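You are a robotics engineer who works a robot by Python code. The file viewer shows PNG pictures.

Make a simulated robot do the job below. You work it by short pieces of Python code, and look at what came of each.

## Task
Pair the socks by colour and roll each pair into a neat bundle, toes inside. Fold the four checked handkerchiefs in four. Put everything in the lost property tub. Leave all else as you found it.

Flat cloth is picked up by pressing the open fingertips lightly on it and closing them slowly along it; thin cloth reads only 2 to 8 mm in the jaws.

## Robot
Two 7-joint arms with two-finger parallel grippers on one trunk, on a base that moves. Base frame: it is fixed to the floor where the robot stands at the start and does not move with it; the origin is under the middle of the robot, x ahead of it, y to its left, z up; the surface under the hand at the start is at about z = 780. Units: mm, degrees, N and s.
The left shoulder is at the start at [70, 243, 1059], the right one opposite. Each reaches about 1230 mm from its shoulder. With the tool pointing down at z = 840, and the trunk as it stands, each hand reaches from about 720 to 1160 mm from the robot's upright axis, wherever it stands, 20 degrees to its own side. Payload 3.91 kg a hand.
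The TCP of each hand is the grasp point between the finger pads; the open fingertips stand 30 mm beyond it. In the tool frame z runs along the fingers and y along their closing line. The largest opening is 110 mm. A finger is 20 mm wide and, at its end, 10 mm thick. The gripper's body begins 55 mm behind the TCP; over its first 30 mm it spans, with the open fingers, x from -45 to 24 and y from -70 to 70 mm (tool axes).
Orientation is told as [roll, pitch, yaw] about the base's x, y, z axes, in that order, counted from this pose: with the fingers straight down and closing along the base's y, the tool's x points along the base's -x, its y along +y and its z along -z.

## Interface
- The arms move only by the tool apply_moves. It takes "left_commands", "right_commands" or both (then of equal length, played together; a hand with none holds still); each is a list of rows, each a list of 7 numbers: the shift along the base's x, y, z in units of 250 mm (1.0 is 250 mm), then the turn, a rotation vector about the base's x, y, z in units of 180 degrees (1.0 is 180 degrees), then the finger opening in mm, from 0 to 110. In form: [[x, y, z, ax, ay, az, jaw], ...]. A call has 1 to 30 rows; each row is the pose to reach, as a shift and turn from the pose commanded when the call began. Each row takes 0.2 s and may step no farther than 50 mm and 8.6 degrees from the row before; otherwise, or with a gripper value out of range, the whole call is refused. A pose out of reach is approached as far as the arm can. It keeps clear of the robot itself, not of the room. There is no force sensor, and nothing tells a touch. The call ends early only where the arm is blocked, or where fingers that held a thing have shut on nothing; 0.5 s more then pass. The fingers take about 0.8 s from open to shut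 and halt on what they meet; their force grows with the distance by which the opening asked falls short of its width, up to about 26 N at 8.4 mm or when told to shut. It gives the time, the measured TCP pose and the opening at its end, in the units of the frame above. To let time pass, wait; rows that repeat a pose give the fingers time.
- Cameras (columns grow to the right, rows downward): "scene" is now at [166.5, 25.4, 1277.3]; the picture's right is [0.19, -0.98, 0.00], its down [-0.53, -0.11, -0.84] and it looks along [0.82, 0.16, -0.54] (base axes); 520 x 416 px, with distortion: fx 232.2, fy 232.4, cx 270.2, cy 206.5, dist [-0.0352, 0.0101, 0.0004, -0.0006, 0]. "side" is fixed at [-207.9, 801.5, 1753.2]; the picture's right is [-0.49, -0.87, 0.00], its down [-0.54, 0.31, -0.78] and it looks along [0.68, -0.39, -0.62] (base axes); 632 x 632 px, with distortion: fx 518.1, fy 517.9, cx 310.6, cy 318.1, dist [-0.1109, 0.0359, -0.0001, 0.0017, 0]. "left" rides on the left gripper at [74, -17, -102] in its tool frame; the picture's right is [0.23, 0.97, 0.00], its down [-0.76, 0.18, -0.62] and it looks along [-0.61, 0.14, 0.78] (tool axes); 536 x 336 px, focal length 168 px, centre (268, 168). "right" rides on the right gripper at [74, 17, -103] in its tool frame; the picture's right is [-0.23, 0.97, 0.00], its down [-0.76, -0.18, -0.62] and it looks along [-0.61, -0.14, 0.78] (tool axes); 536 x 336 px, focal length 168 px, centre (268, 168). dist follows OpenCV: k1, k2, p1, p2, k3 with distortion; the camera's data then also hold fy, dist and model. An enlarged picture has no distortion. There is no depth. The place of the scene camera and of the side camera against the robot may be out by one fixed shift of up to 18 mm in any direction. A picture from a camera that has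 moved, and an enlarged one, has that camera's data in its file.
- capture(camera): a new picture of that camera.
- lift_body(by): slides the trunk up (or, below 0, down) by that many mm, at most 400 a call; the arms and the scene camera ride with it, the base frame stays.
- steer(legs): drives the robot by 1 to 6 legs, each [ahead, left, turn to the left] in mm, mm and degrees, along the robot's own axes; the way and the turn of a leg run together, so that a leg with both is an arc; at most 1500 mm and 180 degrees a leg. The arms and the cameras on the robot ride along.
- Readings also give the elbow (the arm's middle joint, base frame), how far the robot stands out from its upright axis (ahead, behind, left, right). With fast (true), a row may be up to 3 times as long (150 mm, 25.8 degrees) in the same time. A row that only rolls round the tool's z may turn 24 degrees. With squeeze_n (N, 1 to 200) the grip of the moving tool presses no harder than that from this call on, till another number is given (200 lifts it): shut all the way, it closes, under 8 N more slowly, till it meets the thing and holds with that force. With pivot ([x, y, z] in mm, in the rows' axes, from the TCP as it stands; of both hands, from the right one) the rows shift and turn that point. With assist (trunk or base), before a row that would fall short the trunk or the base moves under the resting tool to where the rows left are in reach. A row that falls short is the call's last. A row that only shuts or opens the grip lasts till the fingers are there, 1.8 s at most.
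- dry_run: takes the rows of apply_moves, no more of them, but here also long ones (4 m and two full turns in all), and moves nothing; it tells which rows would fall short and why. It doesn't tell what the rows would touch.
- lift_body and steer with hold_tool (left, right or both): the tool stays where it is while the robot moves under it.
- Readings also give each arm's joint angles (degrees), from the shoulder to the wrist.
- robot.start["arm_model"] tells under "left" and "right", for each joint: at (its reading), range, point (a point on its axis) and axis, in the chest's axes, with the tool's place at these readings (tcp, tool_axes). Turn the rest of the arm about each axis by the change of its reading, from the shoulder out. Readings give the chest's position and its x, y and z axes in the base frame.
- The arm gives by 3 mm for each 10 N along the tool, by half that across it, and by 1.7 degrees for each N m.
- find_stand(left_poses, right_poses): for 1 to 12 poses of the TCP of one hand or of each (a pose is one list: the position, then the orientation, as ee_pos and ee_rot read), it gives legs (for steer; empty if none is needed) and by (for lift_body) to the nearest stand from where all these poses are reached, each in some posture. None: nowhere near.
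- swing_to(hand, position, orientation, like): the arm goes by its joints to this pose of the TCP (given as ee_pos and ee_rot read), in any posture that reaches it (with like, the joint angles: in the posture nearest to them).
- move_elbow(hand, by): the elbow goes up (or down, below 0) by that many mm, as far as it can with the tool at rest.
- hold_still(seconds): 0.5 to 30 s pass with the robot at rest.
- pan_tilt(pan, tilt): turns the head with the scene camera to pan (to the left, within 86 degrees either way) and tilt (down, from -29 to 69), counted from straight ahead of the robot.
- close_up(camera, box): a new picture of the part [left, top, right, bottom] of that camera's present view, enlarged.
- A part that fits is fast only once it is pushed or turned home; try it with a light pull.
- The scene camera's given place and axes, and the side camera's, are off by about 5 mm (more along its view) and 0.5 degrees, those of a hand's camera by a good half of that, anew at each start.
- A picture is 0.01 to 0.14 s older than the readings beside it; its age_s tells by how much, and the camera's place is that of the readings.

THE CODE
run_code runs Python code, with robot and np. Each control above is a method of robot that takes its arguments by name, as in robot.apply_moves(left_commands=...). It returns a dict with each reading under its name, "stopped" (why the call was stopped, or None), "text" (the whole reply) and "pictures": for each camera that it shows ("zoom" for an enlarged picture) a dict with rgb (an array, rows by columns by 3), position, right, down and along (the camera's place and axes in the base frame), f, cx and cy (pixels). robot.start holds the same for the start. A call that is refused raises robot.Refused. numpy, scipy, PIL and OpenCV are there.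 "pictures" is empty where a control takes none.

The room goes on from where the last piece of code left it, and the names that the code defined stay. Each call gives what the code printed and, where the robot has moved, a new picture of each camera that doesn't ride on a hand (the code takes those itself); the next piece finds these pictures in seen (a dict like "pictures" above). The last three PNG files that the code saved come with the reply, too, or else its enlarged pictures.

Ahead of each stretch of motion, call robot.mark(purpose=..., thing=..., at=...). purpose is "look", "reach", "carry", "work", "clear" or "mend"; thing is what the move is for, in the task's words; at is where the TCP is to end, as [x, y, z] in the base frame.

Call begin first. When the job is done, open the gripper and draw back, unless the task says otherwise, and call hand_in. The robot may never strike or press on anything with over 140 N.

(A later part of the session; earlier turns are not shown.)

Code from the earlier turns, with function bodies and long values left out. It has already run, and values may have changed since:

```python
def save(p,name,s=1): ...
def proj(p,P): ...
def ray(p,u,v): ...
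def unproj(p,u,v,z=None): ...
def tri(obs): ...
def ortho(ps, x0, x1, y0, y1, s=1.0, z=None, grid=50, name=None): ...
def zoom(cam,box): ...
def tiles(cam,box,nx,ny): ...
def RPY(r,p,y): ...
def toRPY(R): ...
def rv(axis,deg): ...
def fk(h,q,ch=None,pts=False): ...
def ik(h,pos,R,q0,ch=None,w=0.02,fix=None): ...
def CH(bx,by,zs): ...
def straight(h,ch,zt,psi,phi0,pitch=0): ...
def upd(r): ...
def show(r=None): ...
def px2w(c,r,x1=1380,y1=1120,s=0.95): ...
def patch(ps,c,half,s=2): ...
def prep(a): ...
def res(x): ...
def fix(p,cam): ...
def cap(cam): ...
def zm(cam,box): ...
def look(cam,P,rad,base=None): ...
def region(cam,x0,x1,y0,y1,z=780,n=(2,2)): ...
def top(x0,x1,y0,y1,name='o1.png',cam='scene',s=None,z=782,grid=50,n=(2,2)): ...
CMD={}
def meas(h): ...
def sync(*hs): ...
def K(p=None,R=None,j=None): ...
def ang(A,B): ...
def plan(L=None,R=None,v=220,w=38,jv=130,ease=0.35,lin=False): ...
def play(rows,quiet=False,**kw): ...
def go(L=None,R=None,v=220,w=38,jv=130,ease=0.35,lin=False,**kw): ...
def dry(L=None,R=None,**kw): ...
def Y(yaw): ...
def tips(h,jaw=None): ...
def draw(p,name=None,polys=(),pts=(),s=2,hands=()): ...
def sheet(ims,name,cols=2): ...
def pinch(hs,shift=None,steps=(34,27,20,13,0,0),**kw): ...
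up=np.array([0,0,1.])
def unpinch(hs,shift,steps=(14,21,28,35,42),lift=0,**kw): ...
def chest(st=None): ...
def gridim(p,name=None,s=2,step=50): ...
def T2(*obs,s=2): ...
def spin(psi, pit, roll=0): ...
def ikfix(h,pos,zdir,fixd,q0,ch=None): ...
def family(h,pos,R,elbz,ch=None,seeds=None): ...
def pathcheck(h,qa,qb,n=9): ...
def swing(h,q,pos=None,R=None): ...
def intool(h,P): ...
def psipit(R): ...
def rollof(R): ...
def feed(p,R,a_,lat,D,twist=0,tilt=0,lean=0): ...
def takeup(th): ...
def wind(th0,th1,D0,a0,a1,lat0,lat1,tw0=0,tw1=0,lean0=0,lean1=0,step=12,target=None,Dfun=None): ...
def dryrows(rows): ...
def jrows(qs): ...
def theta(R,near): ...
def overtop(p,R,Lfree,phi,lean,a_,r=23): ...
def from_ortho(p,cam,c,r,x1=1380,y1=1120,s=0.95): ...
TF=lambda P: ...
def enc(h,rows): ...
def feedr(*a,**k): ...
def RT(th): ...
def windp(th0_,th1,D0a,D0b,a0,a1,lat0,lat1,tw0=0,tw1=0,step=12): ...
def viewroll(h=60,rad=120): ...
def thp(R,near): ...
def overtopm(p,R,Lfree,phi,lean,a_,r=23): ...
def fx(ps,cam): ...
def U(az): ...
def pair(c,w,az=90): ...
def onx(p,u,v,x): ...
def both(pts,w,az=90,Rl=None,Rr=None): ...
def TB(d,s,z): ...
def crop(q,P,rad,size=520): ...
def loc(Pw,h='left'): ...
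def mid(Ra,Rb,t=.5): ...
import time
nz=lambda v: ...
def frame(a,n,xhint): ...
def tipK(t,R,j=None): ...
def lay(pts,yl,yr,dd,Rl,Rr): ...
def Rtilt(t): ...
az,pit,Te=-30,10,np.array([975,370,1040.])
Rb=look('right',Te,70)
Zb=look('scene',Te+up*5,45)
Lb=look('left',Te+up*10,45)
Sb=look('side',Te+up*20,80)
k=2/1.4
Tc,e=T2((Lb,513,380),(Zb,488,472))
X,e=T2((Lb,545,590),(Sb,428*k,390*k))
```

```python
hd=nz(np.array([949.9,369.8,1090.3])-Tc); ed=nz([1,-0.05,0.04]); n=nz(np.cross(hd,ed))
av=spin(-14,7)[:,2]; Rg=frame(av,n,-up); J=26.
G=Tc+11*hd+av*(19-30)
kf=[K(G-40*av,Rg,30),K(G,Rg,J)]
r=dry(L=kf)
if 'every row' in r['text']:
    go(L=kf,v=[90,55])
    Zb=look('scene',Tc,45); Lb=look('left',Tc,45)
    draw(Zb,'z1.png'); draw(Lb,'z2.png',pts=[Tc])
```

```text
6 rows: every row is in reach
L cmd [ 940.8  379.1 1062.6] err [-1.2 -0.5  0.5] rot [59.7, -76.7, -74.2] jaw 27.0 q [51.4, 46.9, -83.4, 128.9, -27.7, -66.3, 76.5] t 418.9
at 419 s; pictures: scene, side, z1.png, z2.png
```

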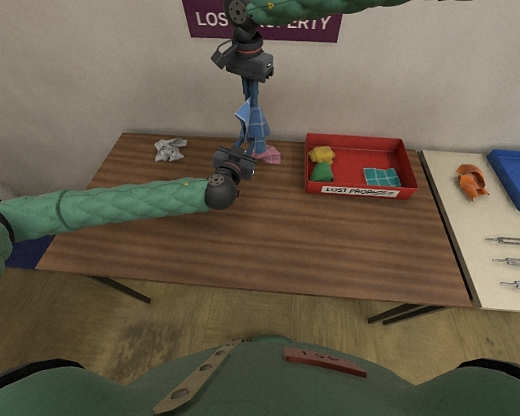

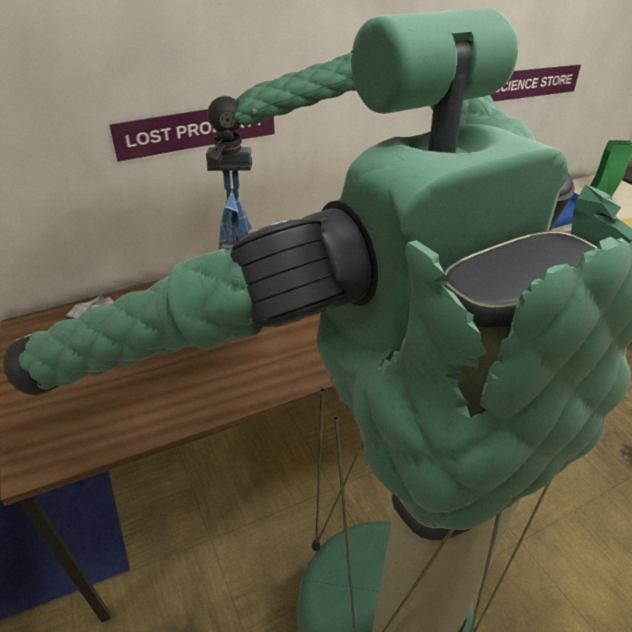

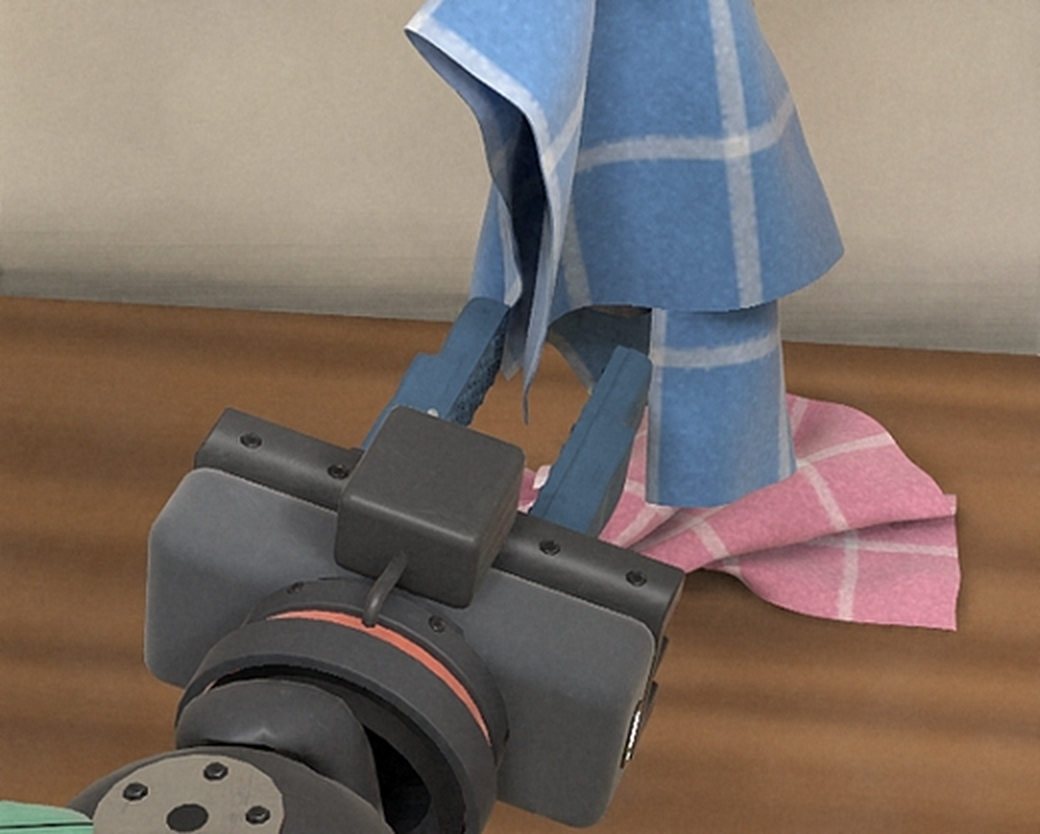

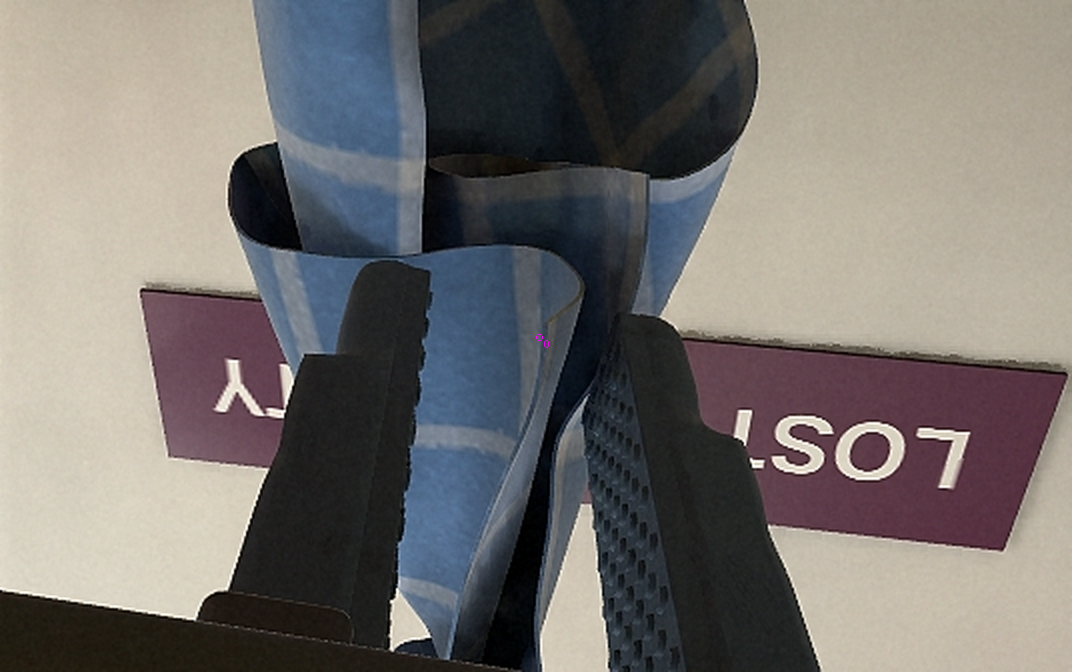

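```python
X,e=T2((Lb,546,323),(Zb,526,423)); print(X,e,loc(X))
p,R,j=CMD['left']; q=p+R[:,1]*3+R[:,2]*1.5
play({'left':[[p+(q-p)*.5,R,18.],[q,R,13.],[q,R,0.],[q,R,0.]]})
Zb=look('scene',Tc,45); Lb=look('left',Tc,45)
draw(Zb,'z1.png',s=1.6); draw(Lb,'z2.png',s=1.6)
```

```text
[ 954.6  379.5 1049.5] [0.4 0.4] [12.5  2.  15.8]
L cmd [ 943.   381.5 1063. ] err [-0.8 -0.2  0.3] rot [59.6, -76.3, -74.2] jaw 1.9 q [51.5, 47.2, -83.3, 128.7, -27.3, -65.9, 76.2] t 420.1
at 420 s; pictures: scene, side, z1.png, z2.png
```

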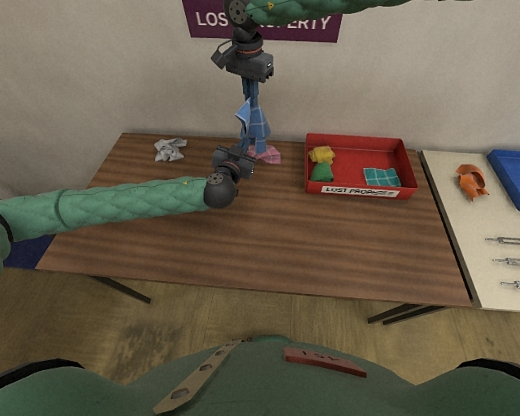

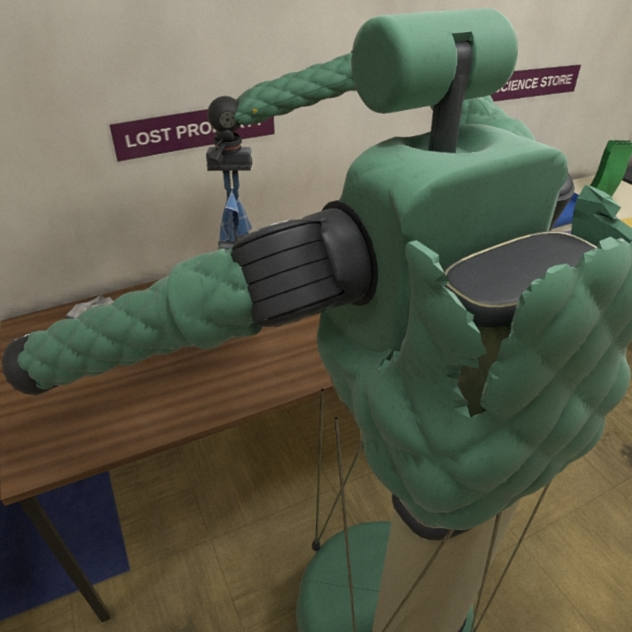

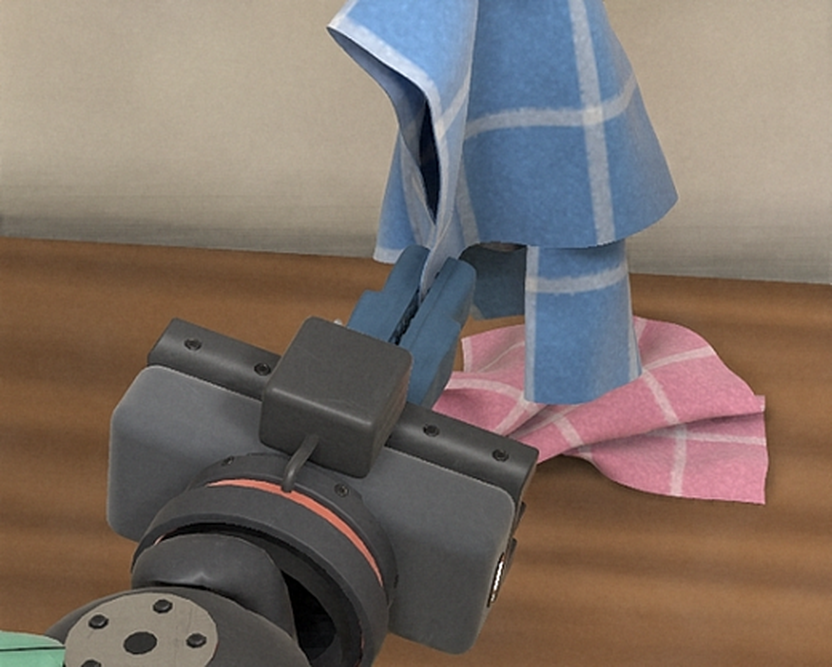

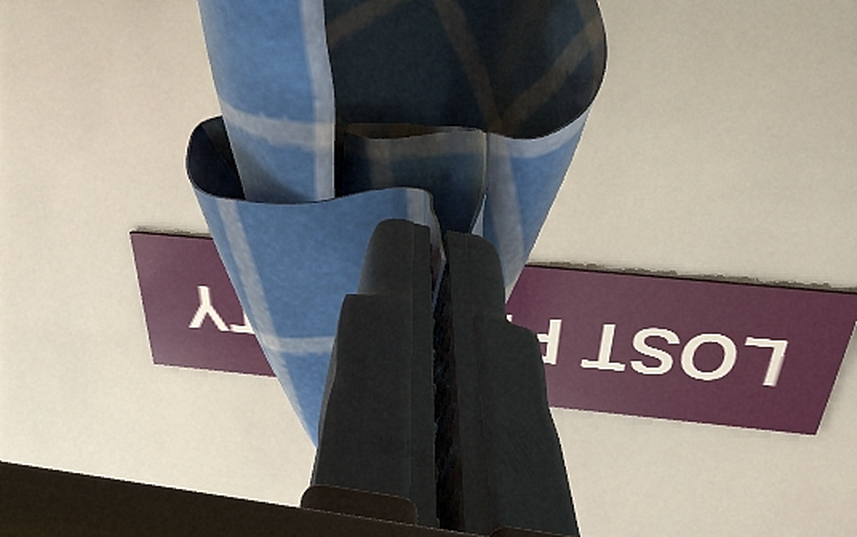

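```python
pl,Rl,_=CMD['left']; pr,Rr,_=CMD['right']
Rlf=Y(-108); Rg=spin(62,26,180); av=Rg[:,2]
Pr=np.array([940,240,965.])-120*av
L=[K(pl+[-12,12,25],mid(Rl,Rlf,.08)),K([925,405,1140],mid(Rl,Rlf,.3)),K([935,380,1205],mid(Rl,Rlf,.65)),K([950,315,1232],Rlf)]
R=[K(pr+[4,-6,-10],None,30),K([1005,265,1185],mid(Rr,Rg,.2),44),K([950,150,1110],mid(Rr,Rg,.6)),K(Pr,Rg,44)]
print(ang(Rl,Rlf),ang(Rr,Rg))
r=dry(L,R,w=40,v=160)
if 'every row' in r['text']:
    robot.mark(purpose='mend',thing='blue handkerchief',at=[950,315,1232])
    go(L,R,w=40,v=160,ease=0.7); time.sleep(2)
```

```text
111.30181361693488 104.81596894824025
18 rows: every row is in reach
L cmd [ 950.  315. 1232.] err [-0.5 -0.3  0.3] rot [0.3, 0.1, -107.8] jaw 1.9 q [105.5, 31.5, -101.3, 110.5, 100.6, -82.4, -31.3] t 425.2
R cmd [ 889.4  144.8 1017.6] err [ 0.2 -0.2  0.4] rot [0.1, 63.9, -118.1] jaw 44.8 q [63.5, 65.2, -92.2, 125.9, -129.1, 12.1, 14.5] t 425.2
at 425 s; pictures: scene, side
```

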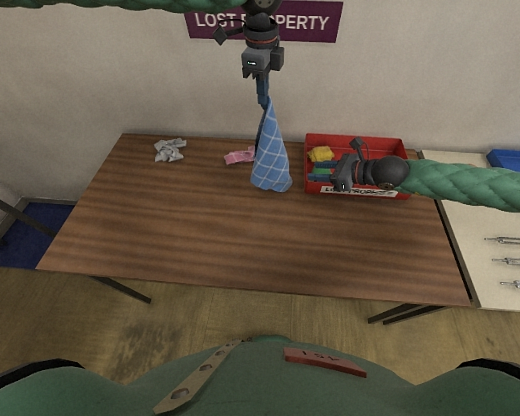

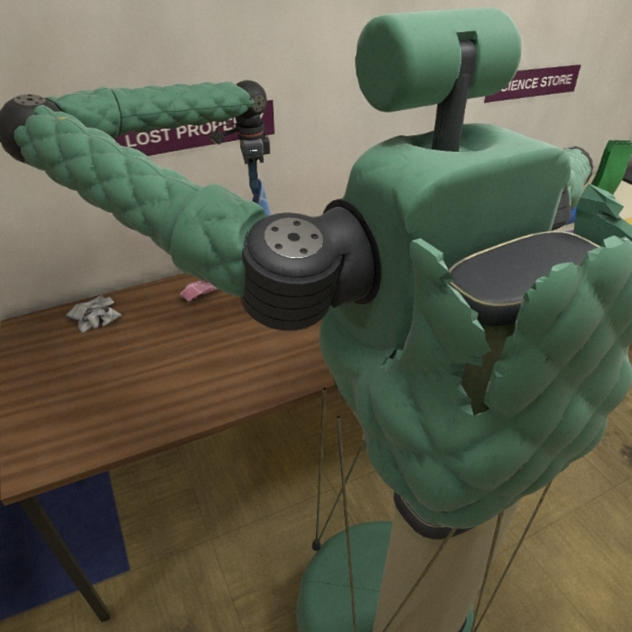

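```python
time.sleep(2)
Zb=look('scene',[950,290,1020],150); Lb=look('left',[950,300,980],110); Rb=look('right',[950,290,980],150)
draw(Zb,'z1.png'); draw(Lb,'z2.png'); draw(Rb,'z3.png')
```

```text
at 429 s; pictures: z1.png, z2.png, z3.png
```

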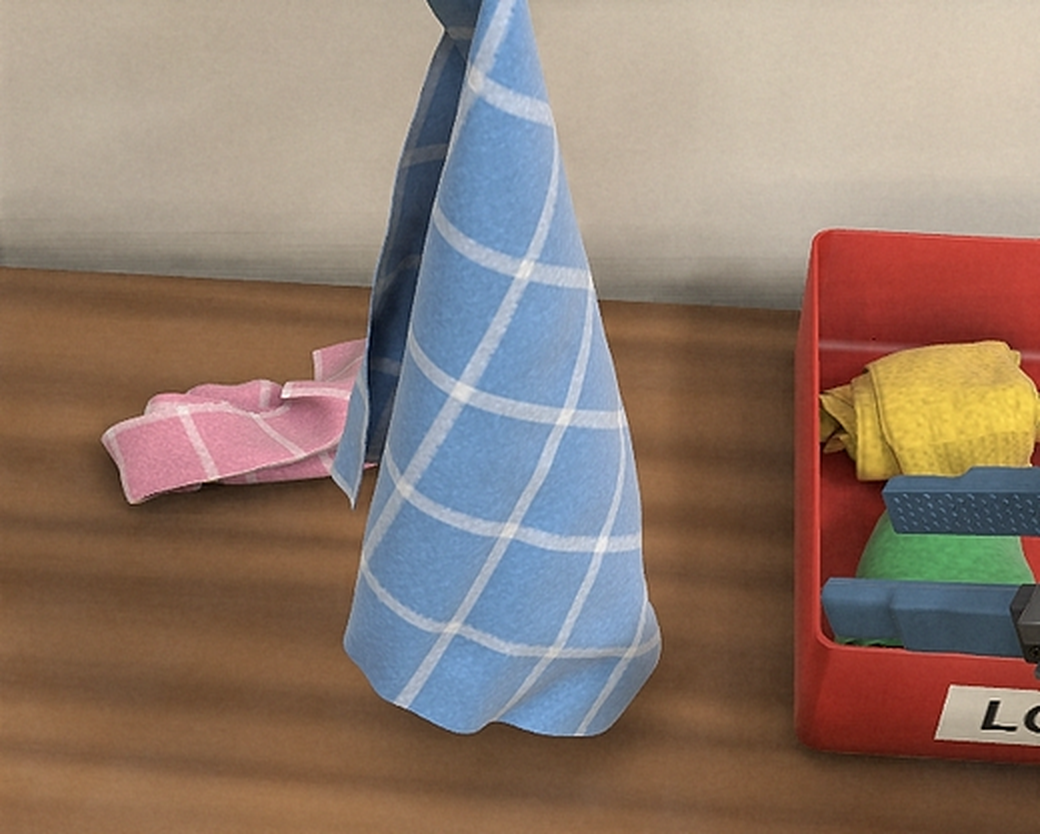

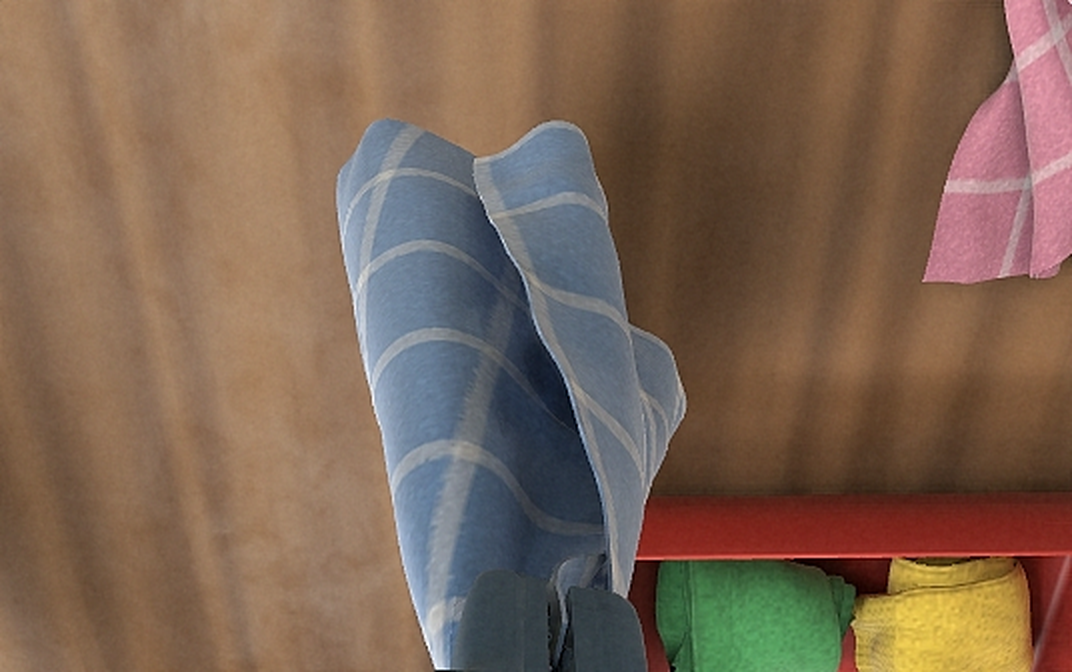

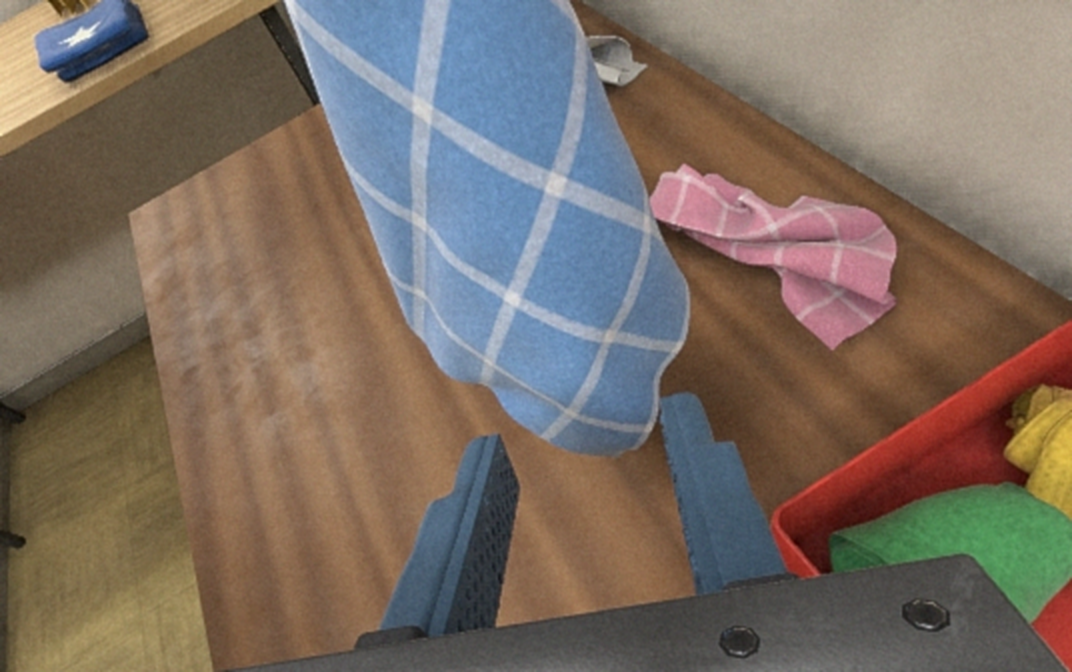

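```python
Zb=look('scene',[950,330,950],80); Lb=look('left',[950,330,950],70); Sb=look('side',[950,320,1020],170)
draw(Zb,'z1.png'); draw(Lb,'z2.png'); draw(Sb,'z3.png',s=1.4)
```

```text
at 429 s; pictures: z1.png, z2.png, z3.png
```

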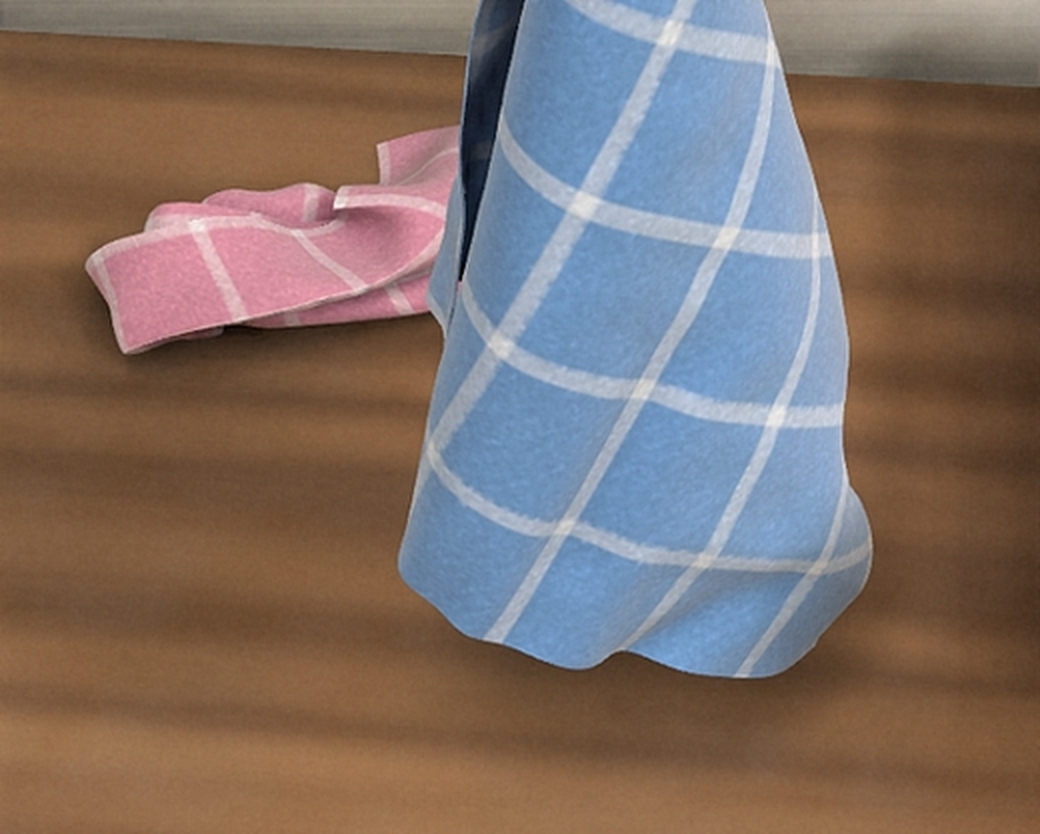

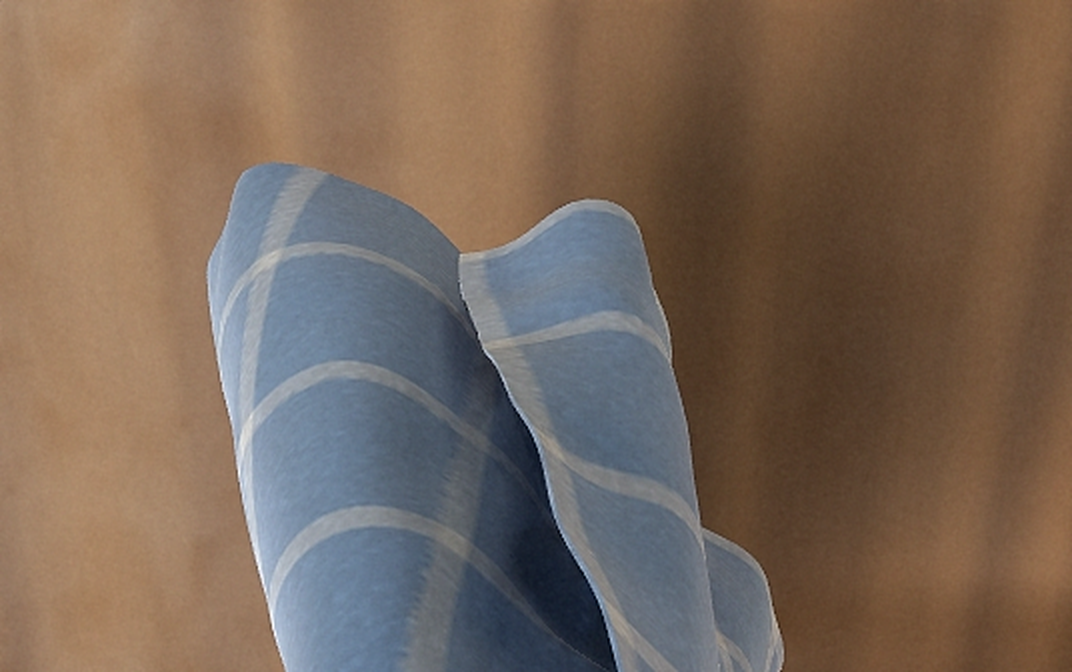

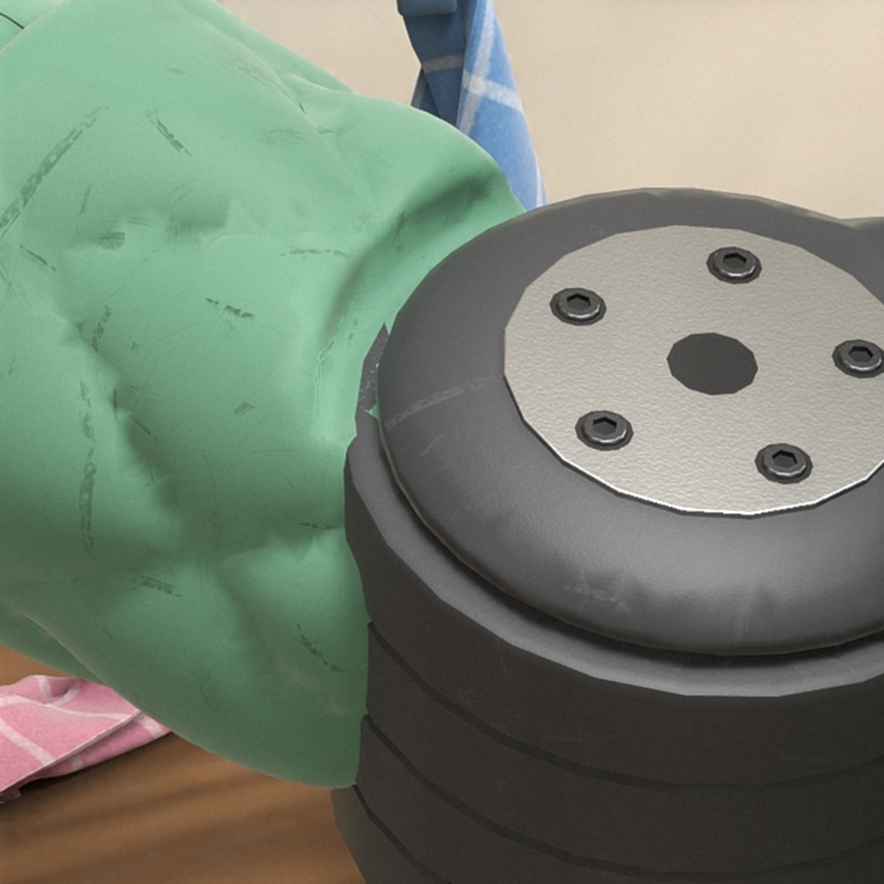

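```python
print('SS',T2((Lb,461,254),(Zb,445,345)))
print('SSfold',T2((Lb,600,200),(Zb,427,305)))
print('f1',T2((Lb,268,260),(Zb,432,450)))
print('f0',T2((Lb,310,170),(Zb,400,570)))
print('f2',T2((Lb,245,435),(Zb,500,345)))
for uv in [(461,254),(483,345),(545,450),(600,200),(600,320)]:
    print(uv,[np.round(unproj(Lb,uv[0]/2,uv[1]/2,z)) for z in (950,990,1035)])
print(T2((Zb,500,640),(Rb,0,0)) if False else '')
```

```text
SS (array([937.3, 350.9, 994.4]), array([0.9, 0.9]))
SSfold (array([962.6, 356.9, 983.8]), array([0., 0.]))
f1 (array([902.2, 352.6, 991.8]), array([0.8, 0.8]))
f0 (array([905.2, 363.5, 938.5]), array([1., 1.]))
f2 (array([ 900. ,  332.6, 1033.8]), array([0.6, 0.6]))
(461, 254) [array([935., 347., 950.]), array([937., 351., 990.]), array([ 939.,  356., 1035.])]
(483, 345) [array([938., 330., 950.]), array([939., 336., 990.]), array([ 941.,  343., 1035.])]
(545, 450) [array([949., 309., 950.]), array([949., 318., 990.]), array([ 950.,  327., 1035.])]
(600, 200) [array([964., 354., 950.]), array([962., 358., 990.]), array([ 961.,  362., 1035.])]
(600, 320) [array([962., 333., 950.]), array([961., 339., 990.]), array([ 960.,  346., 1035.])]
at 429 s; pictures: none, as the robot has not moved
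```

```python
Rg=spin(105,20,180); av=Rg[:,2]
Te=np.array([918,342,992.]); Pr=Te-125*av
L=[K([925,350,1232],Y(-173)),K([900,380,1232],Y(-238))]
R=[K([925,175,1030],mid(CMD['right'][1],Rg)),K(Pr,Rg,56)]
r=dry(L,R,w=36,v=160)
if 'every row' in r['text']:
    robot.mark(purpose='mend',thing='blue handkerchief',at=list(map(float,Te)))
    go(L,R,w=36,v=160,ease=0.9); time.sleep(2)
```

```text
20 rows: every row is in reach
L cmd [ 900.  380. 1232.] err [-1.3 -0.3  0.5] rot [0.1, 0.0, 122.1] jaw 1.9 q [101.1, 40.3, -95.0, 119.7, 98.0, -87.6, -159.7] t 434.9
R cmd [ 948.4  228.5 1034.8] err [-0.7 -0.1 -0.3] rot [0.2, 69.9, -75.1] jaw 55.9 q [108.0, 32.2, -146.9, 103.4, -149.5, -45.1, 40.1] t 434.9
at 435 s; pictures: scene, side
```

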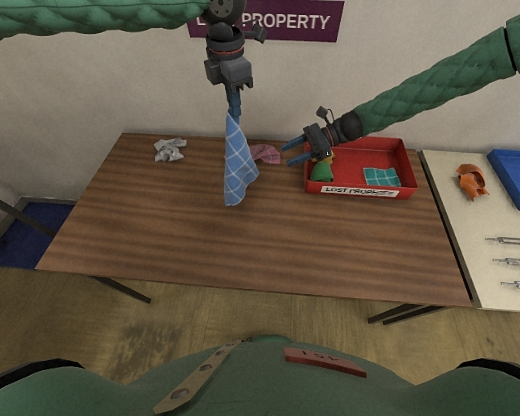

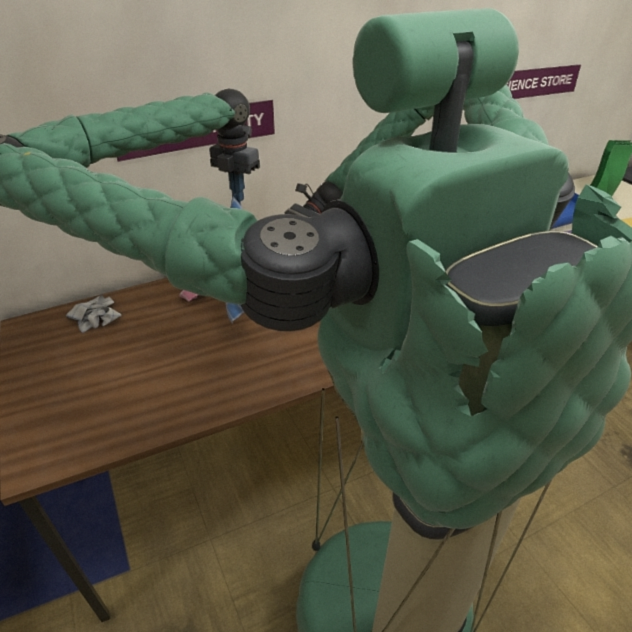

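```python
time.sleep(2)
Zb=look('scene',[905,360,990],110); Lb=look('left',[905,360,980],80); Rb=look('right',[910,350,980],90)
draw(Zb,'z1.png'); draw(Lb,'z2.png'); draw(Rb,'z3.png')
```

```text
at 437 s; pictures: z1.png, z2.png, z3.png
```

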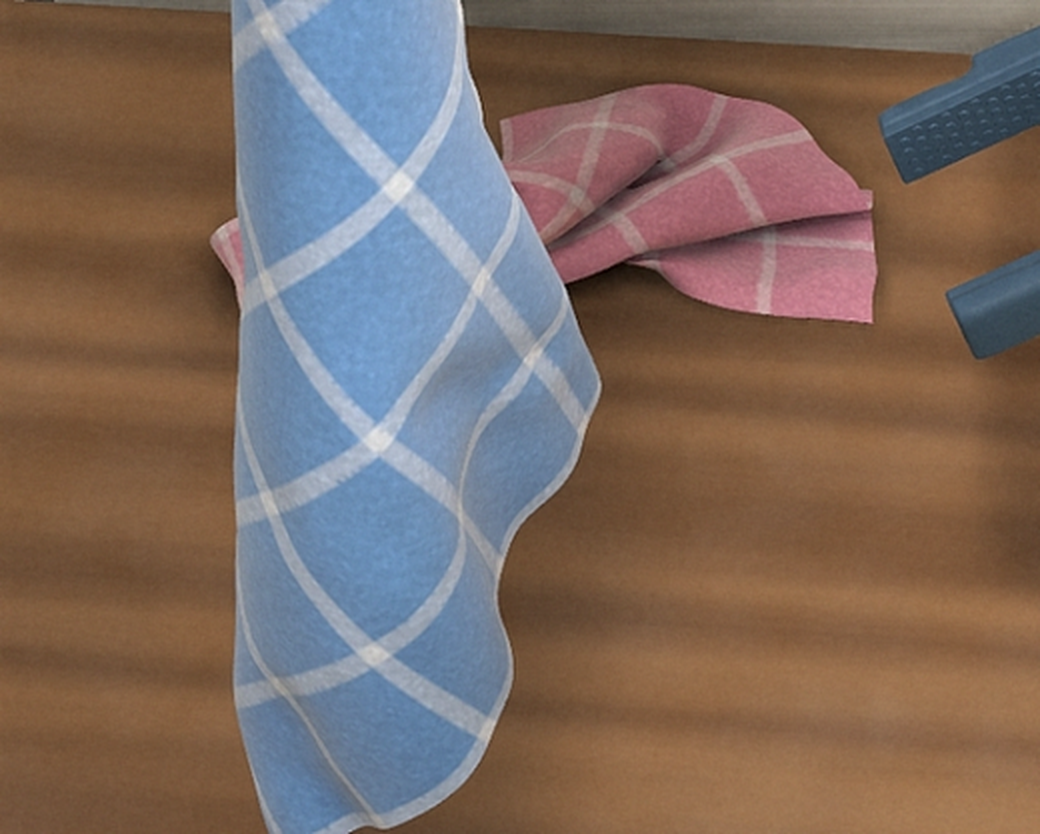

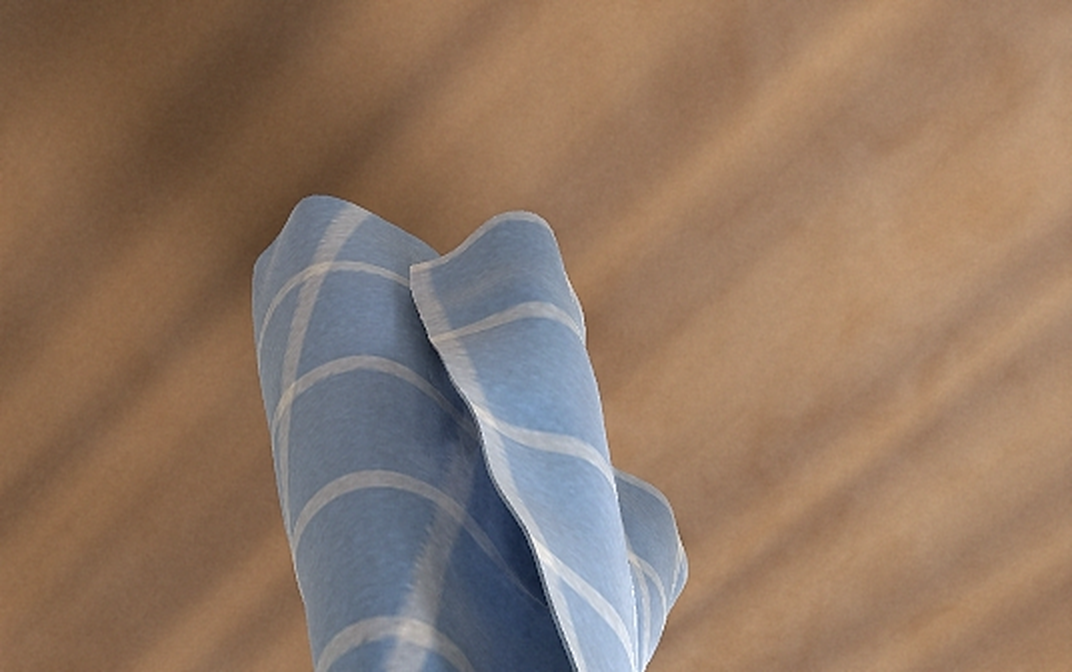

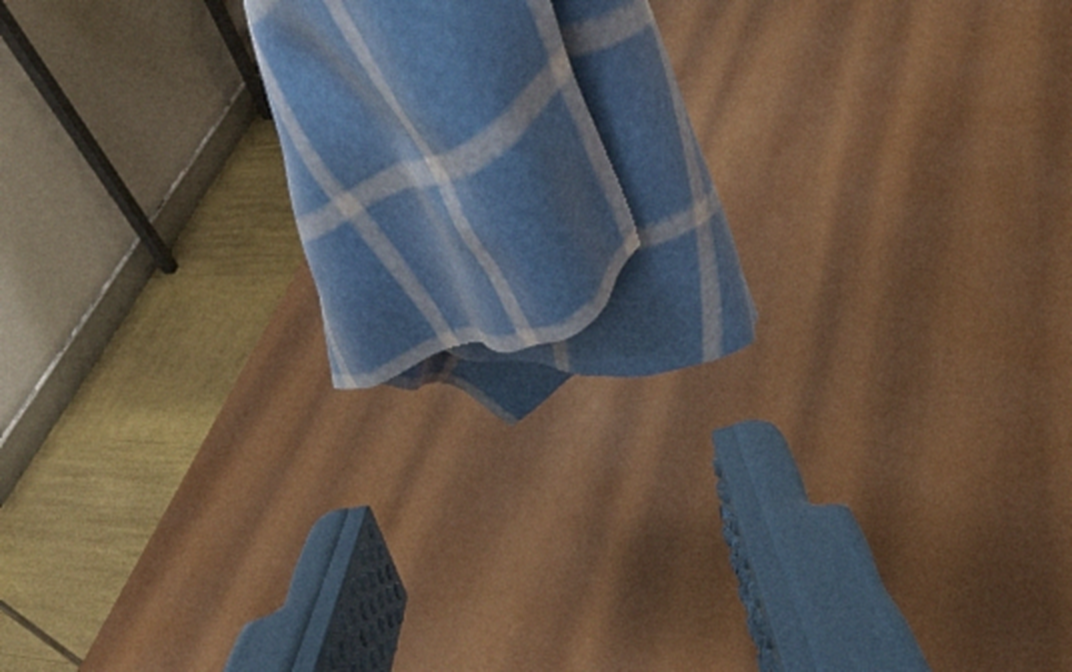

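```python
def epi(p1,uv,p2,zs):
    return [np.round(proj(p2,unproj(p1,uv[0]/2,uv[1]/2,z))*2) for z in zs]
pts={}
for n,obs in dict(SS=[(Lb,411,265),(Rb,639,244)],st1=[(Rb,530,345),(Zb,583,425)],st2=[(Rb,455,345),(Zb,497,565)],hem1=[(Lb,437,338),(Rb,562,65)],x11=[(Rb,437,172),(Zb,533,358)],wall=[(Lb,355,208),(Rb,712,360)],w1=[(Lb,322,268),(Rb,704,208)]).items():
    X,e=T2(*obs); pts[n]=X; print(n,X,e,loc(X,'right'))
print(epi(Lb,(520,212),Rb,(960,970,980,990)), epi(Lb,(520,212),Zb,(960,970,980,990)))
draw(Lb,'z2.png',pts=list(pts.values()))
```

```text
SS [936.8 369.3 991.9] [0.7 0.7] [  7.8  25.2 145.3]
st1 [909.4 345.4 982.9] [1. 1.] [ -6.3  -7.4 133.1]
st2 [876.3 368.1 964.4] [0.7 0.7] [-13.2 -33.7 168. ]
hem1 [ 926.6  369.2 1037.8] [0.9 0.9] [ 51.7  15.3 131.8]
x11 [ 895.   355.6 1025.3] [0.2 0.2] [ 38.3 -18.7 131.3]
wall [952.2 375.8 946.1] [1.2 1.2] [-34.4  41.7 163.2]
w1 [951.2 384.4 990. ] [0.1 0.1] [  9.7  43.  156.2]
[array([605., 399.]), array([601., 374.]), array([597., 346.]), array([593., 316.])] [array([587., 440.]), array([587., 414.]), array([587., 387.]), array([587., 360.])]
at 437 s; pictures: z2.png
```

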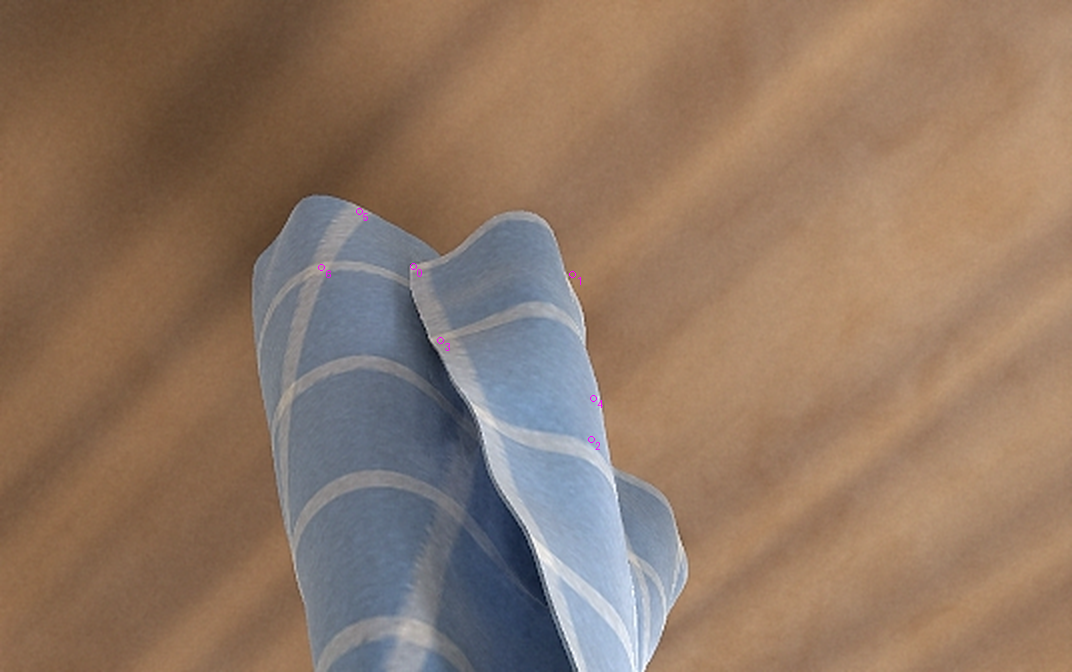

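```python
p,R=meas('right'); Rn=R@rv([0,0,1],-12)
G=p+R@np.array([11,-1.5,121])
kf=[K(G-50*Rn[:,2],Rn,64),K(G,Rn,64)]
r=dry(R=kf)
if 'every row' in r['text']:
    go(R=kf,v=[90,55]); time.sleep(1)
    Zb=look('scene',[915,360,990],70); Lb=look('left',[915,355,990],55); Rb=look('right',[915,355,990],60)
    draw(Zb,'z1.png'); draw(Lb,'z2.png'); draw(Rb,'z3.png')
```

```text
5 rows: every row is in reach
R cmd [ 916.5  341.6 1003.2] err [-0.2  0.2  0.1] rot [29.6, 66.7, -43.8] jaw 64.8 q [100.0, 27.2, -137.4, 104.5, -147.6, -34.0, 27.2] t 439.1
at 440 s; pictures: scene, side, z1.png, z2.png, z3.png
```

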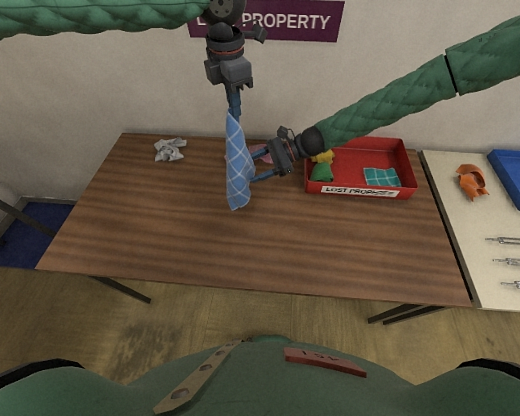

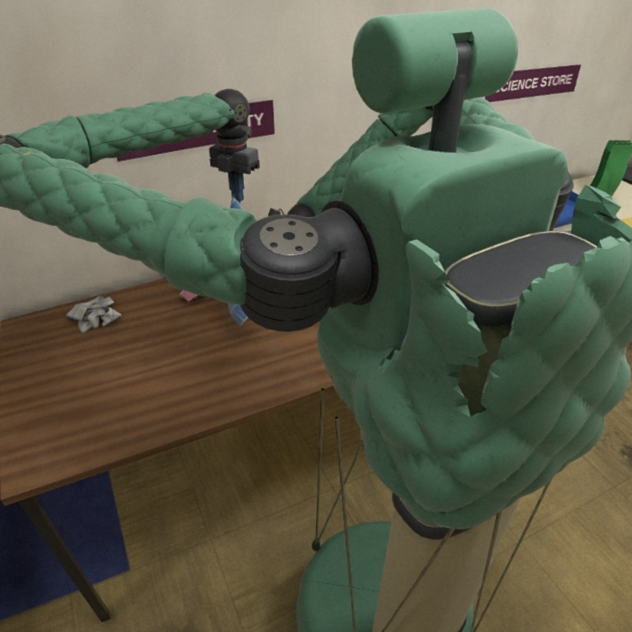

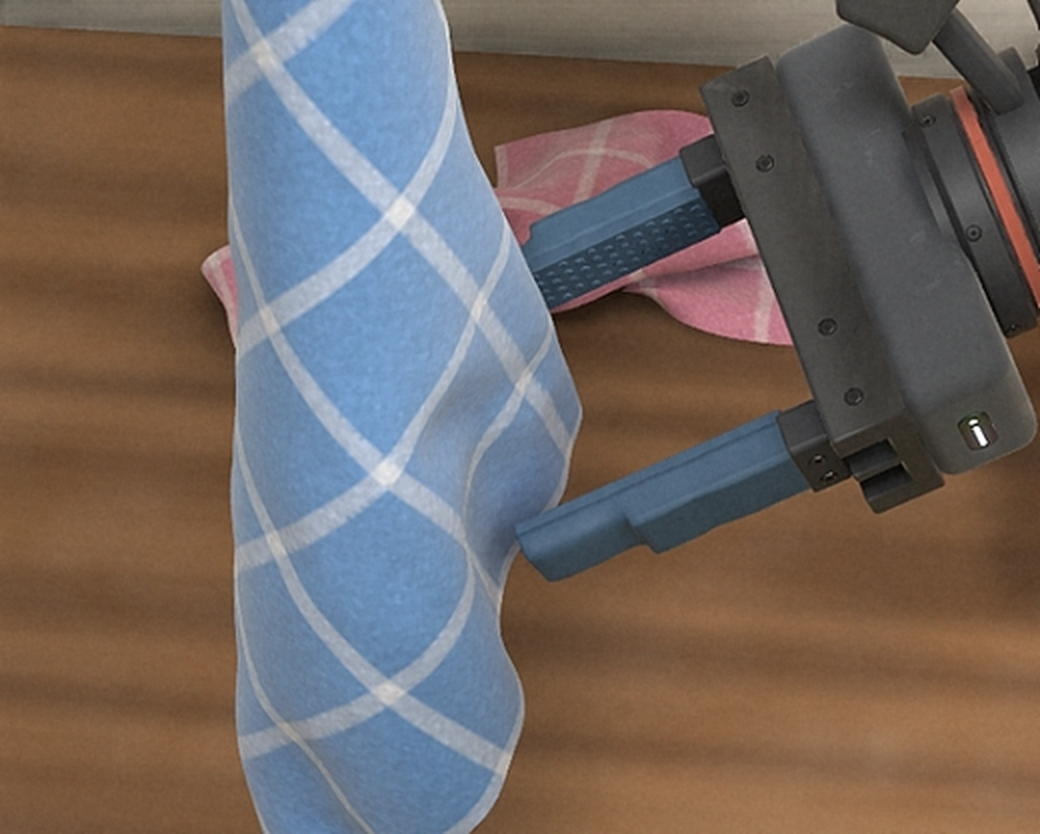

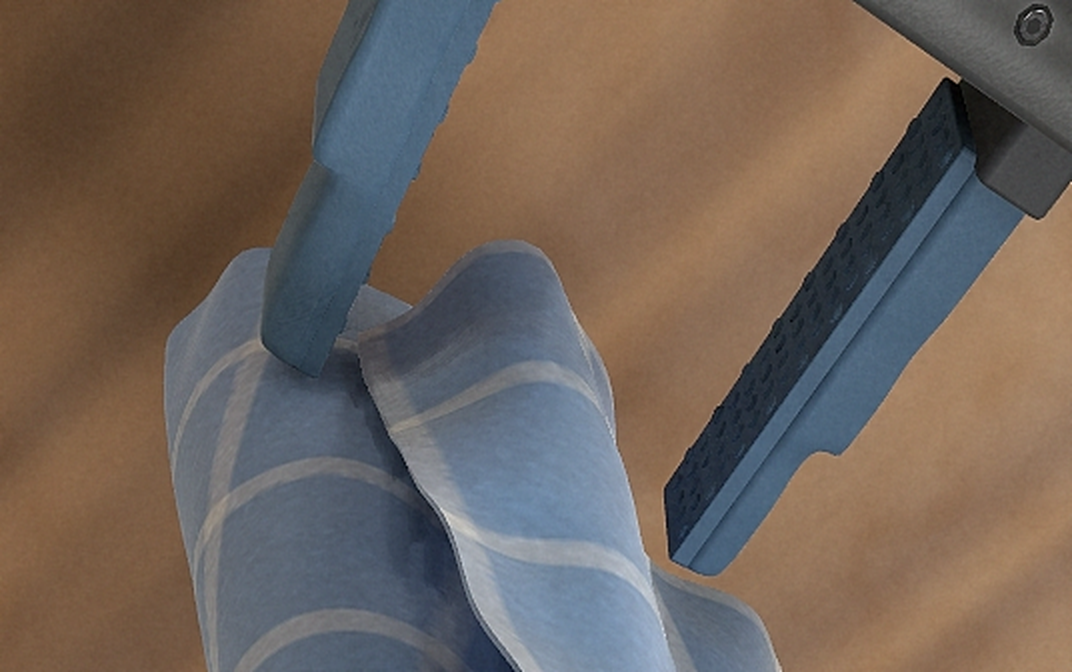

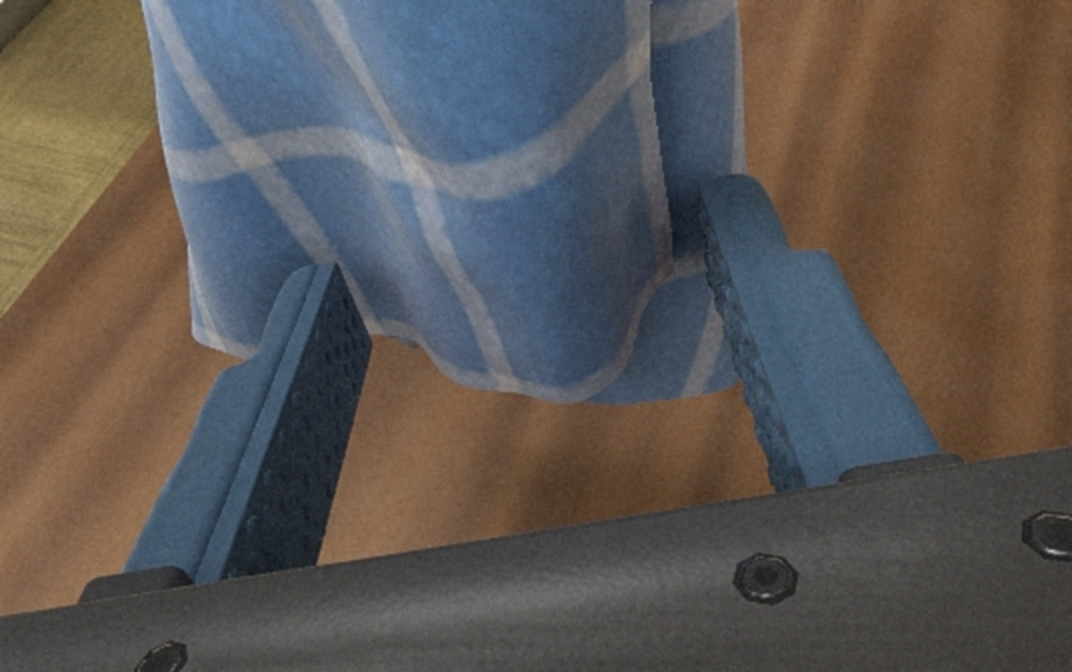

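```python
p,R,j=CMD['right']; a_=R[:,2]
play({'right':[[p+a_*d+R[:,1]*s,R,float(x)] for x,d,s in ((57,0.3,.5),(50,.6,1),(43,1,1.5),(36,1.6,2),(29,2.2,2.5),(22,2.8,3),(15,3.4,3),(0,4,3),(0,4,3))]})
time.sleep(1)
Zb=look('scene',[915,360,990],70); Lb=look('left',[915,355,990],55); Rb=look('right',[915,355,990],60)
draw(Zb,'z1.png',s=1.7); draw(Lb,'z2.png',s=1.7); draw(Rb,'z3.png',s=1.7)
```

```text
R cmd [ 918.3  346.2 1002.5] err [ 0.2  0.5 -0.2] rot [30.1, 66.9, -43.2] jaw 2.2 q [99.6, 26.7, -137.1, 103.9, -147.4, -34.2, 27.2] t 443.8
at 445 s; pictures: scene, side, z1.png, z2.png, z3.png
```

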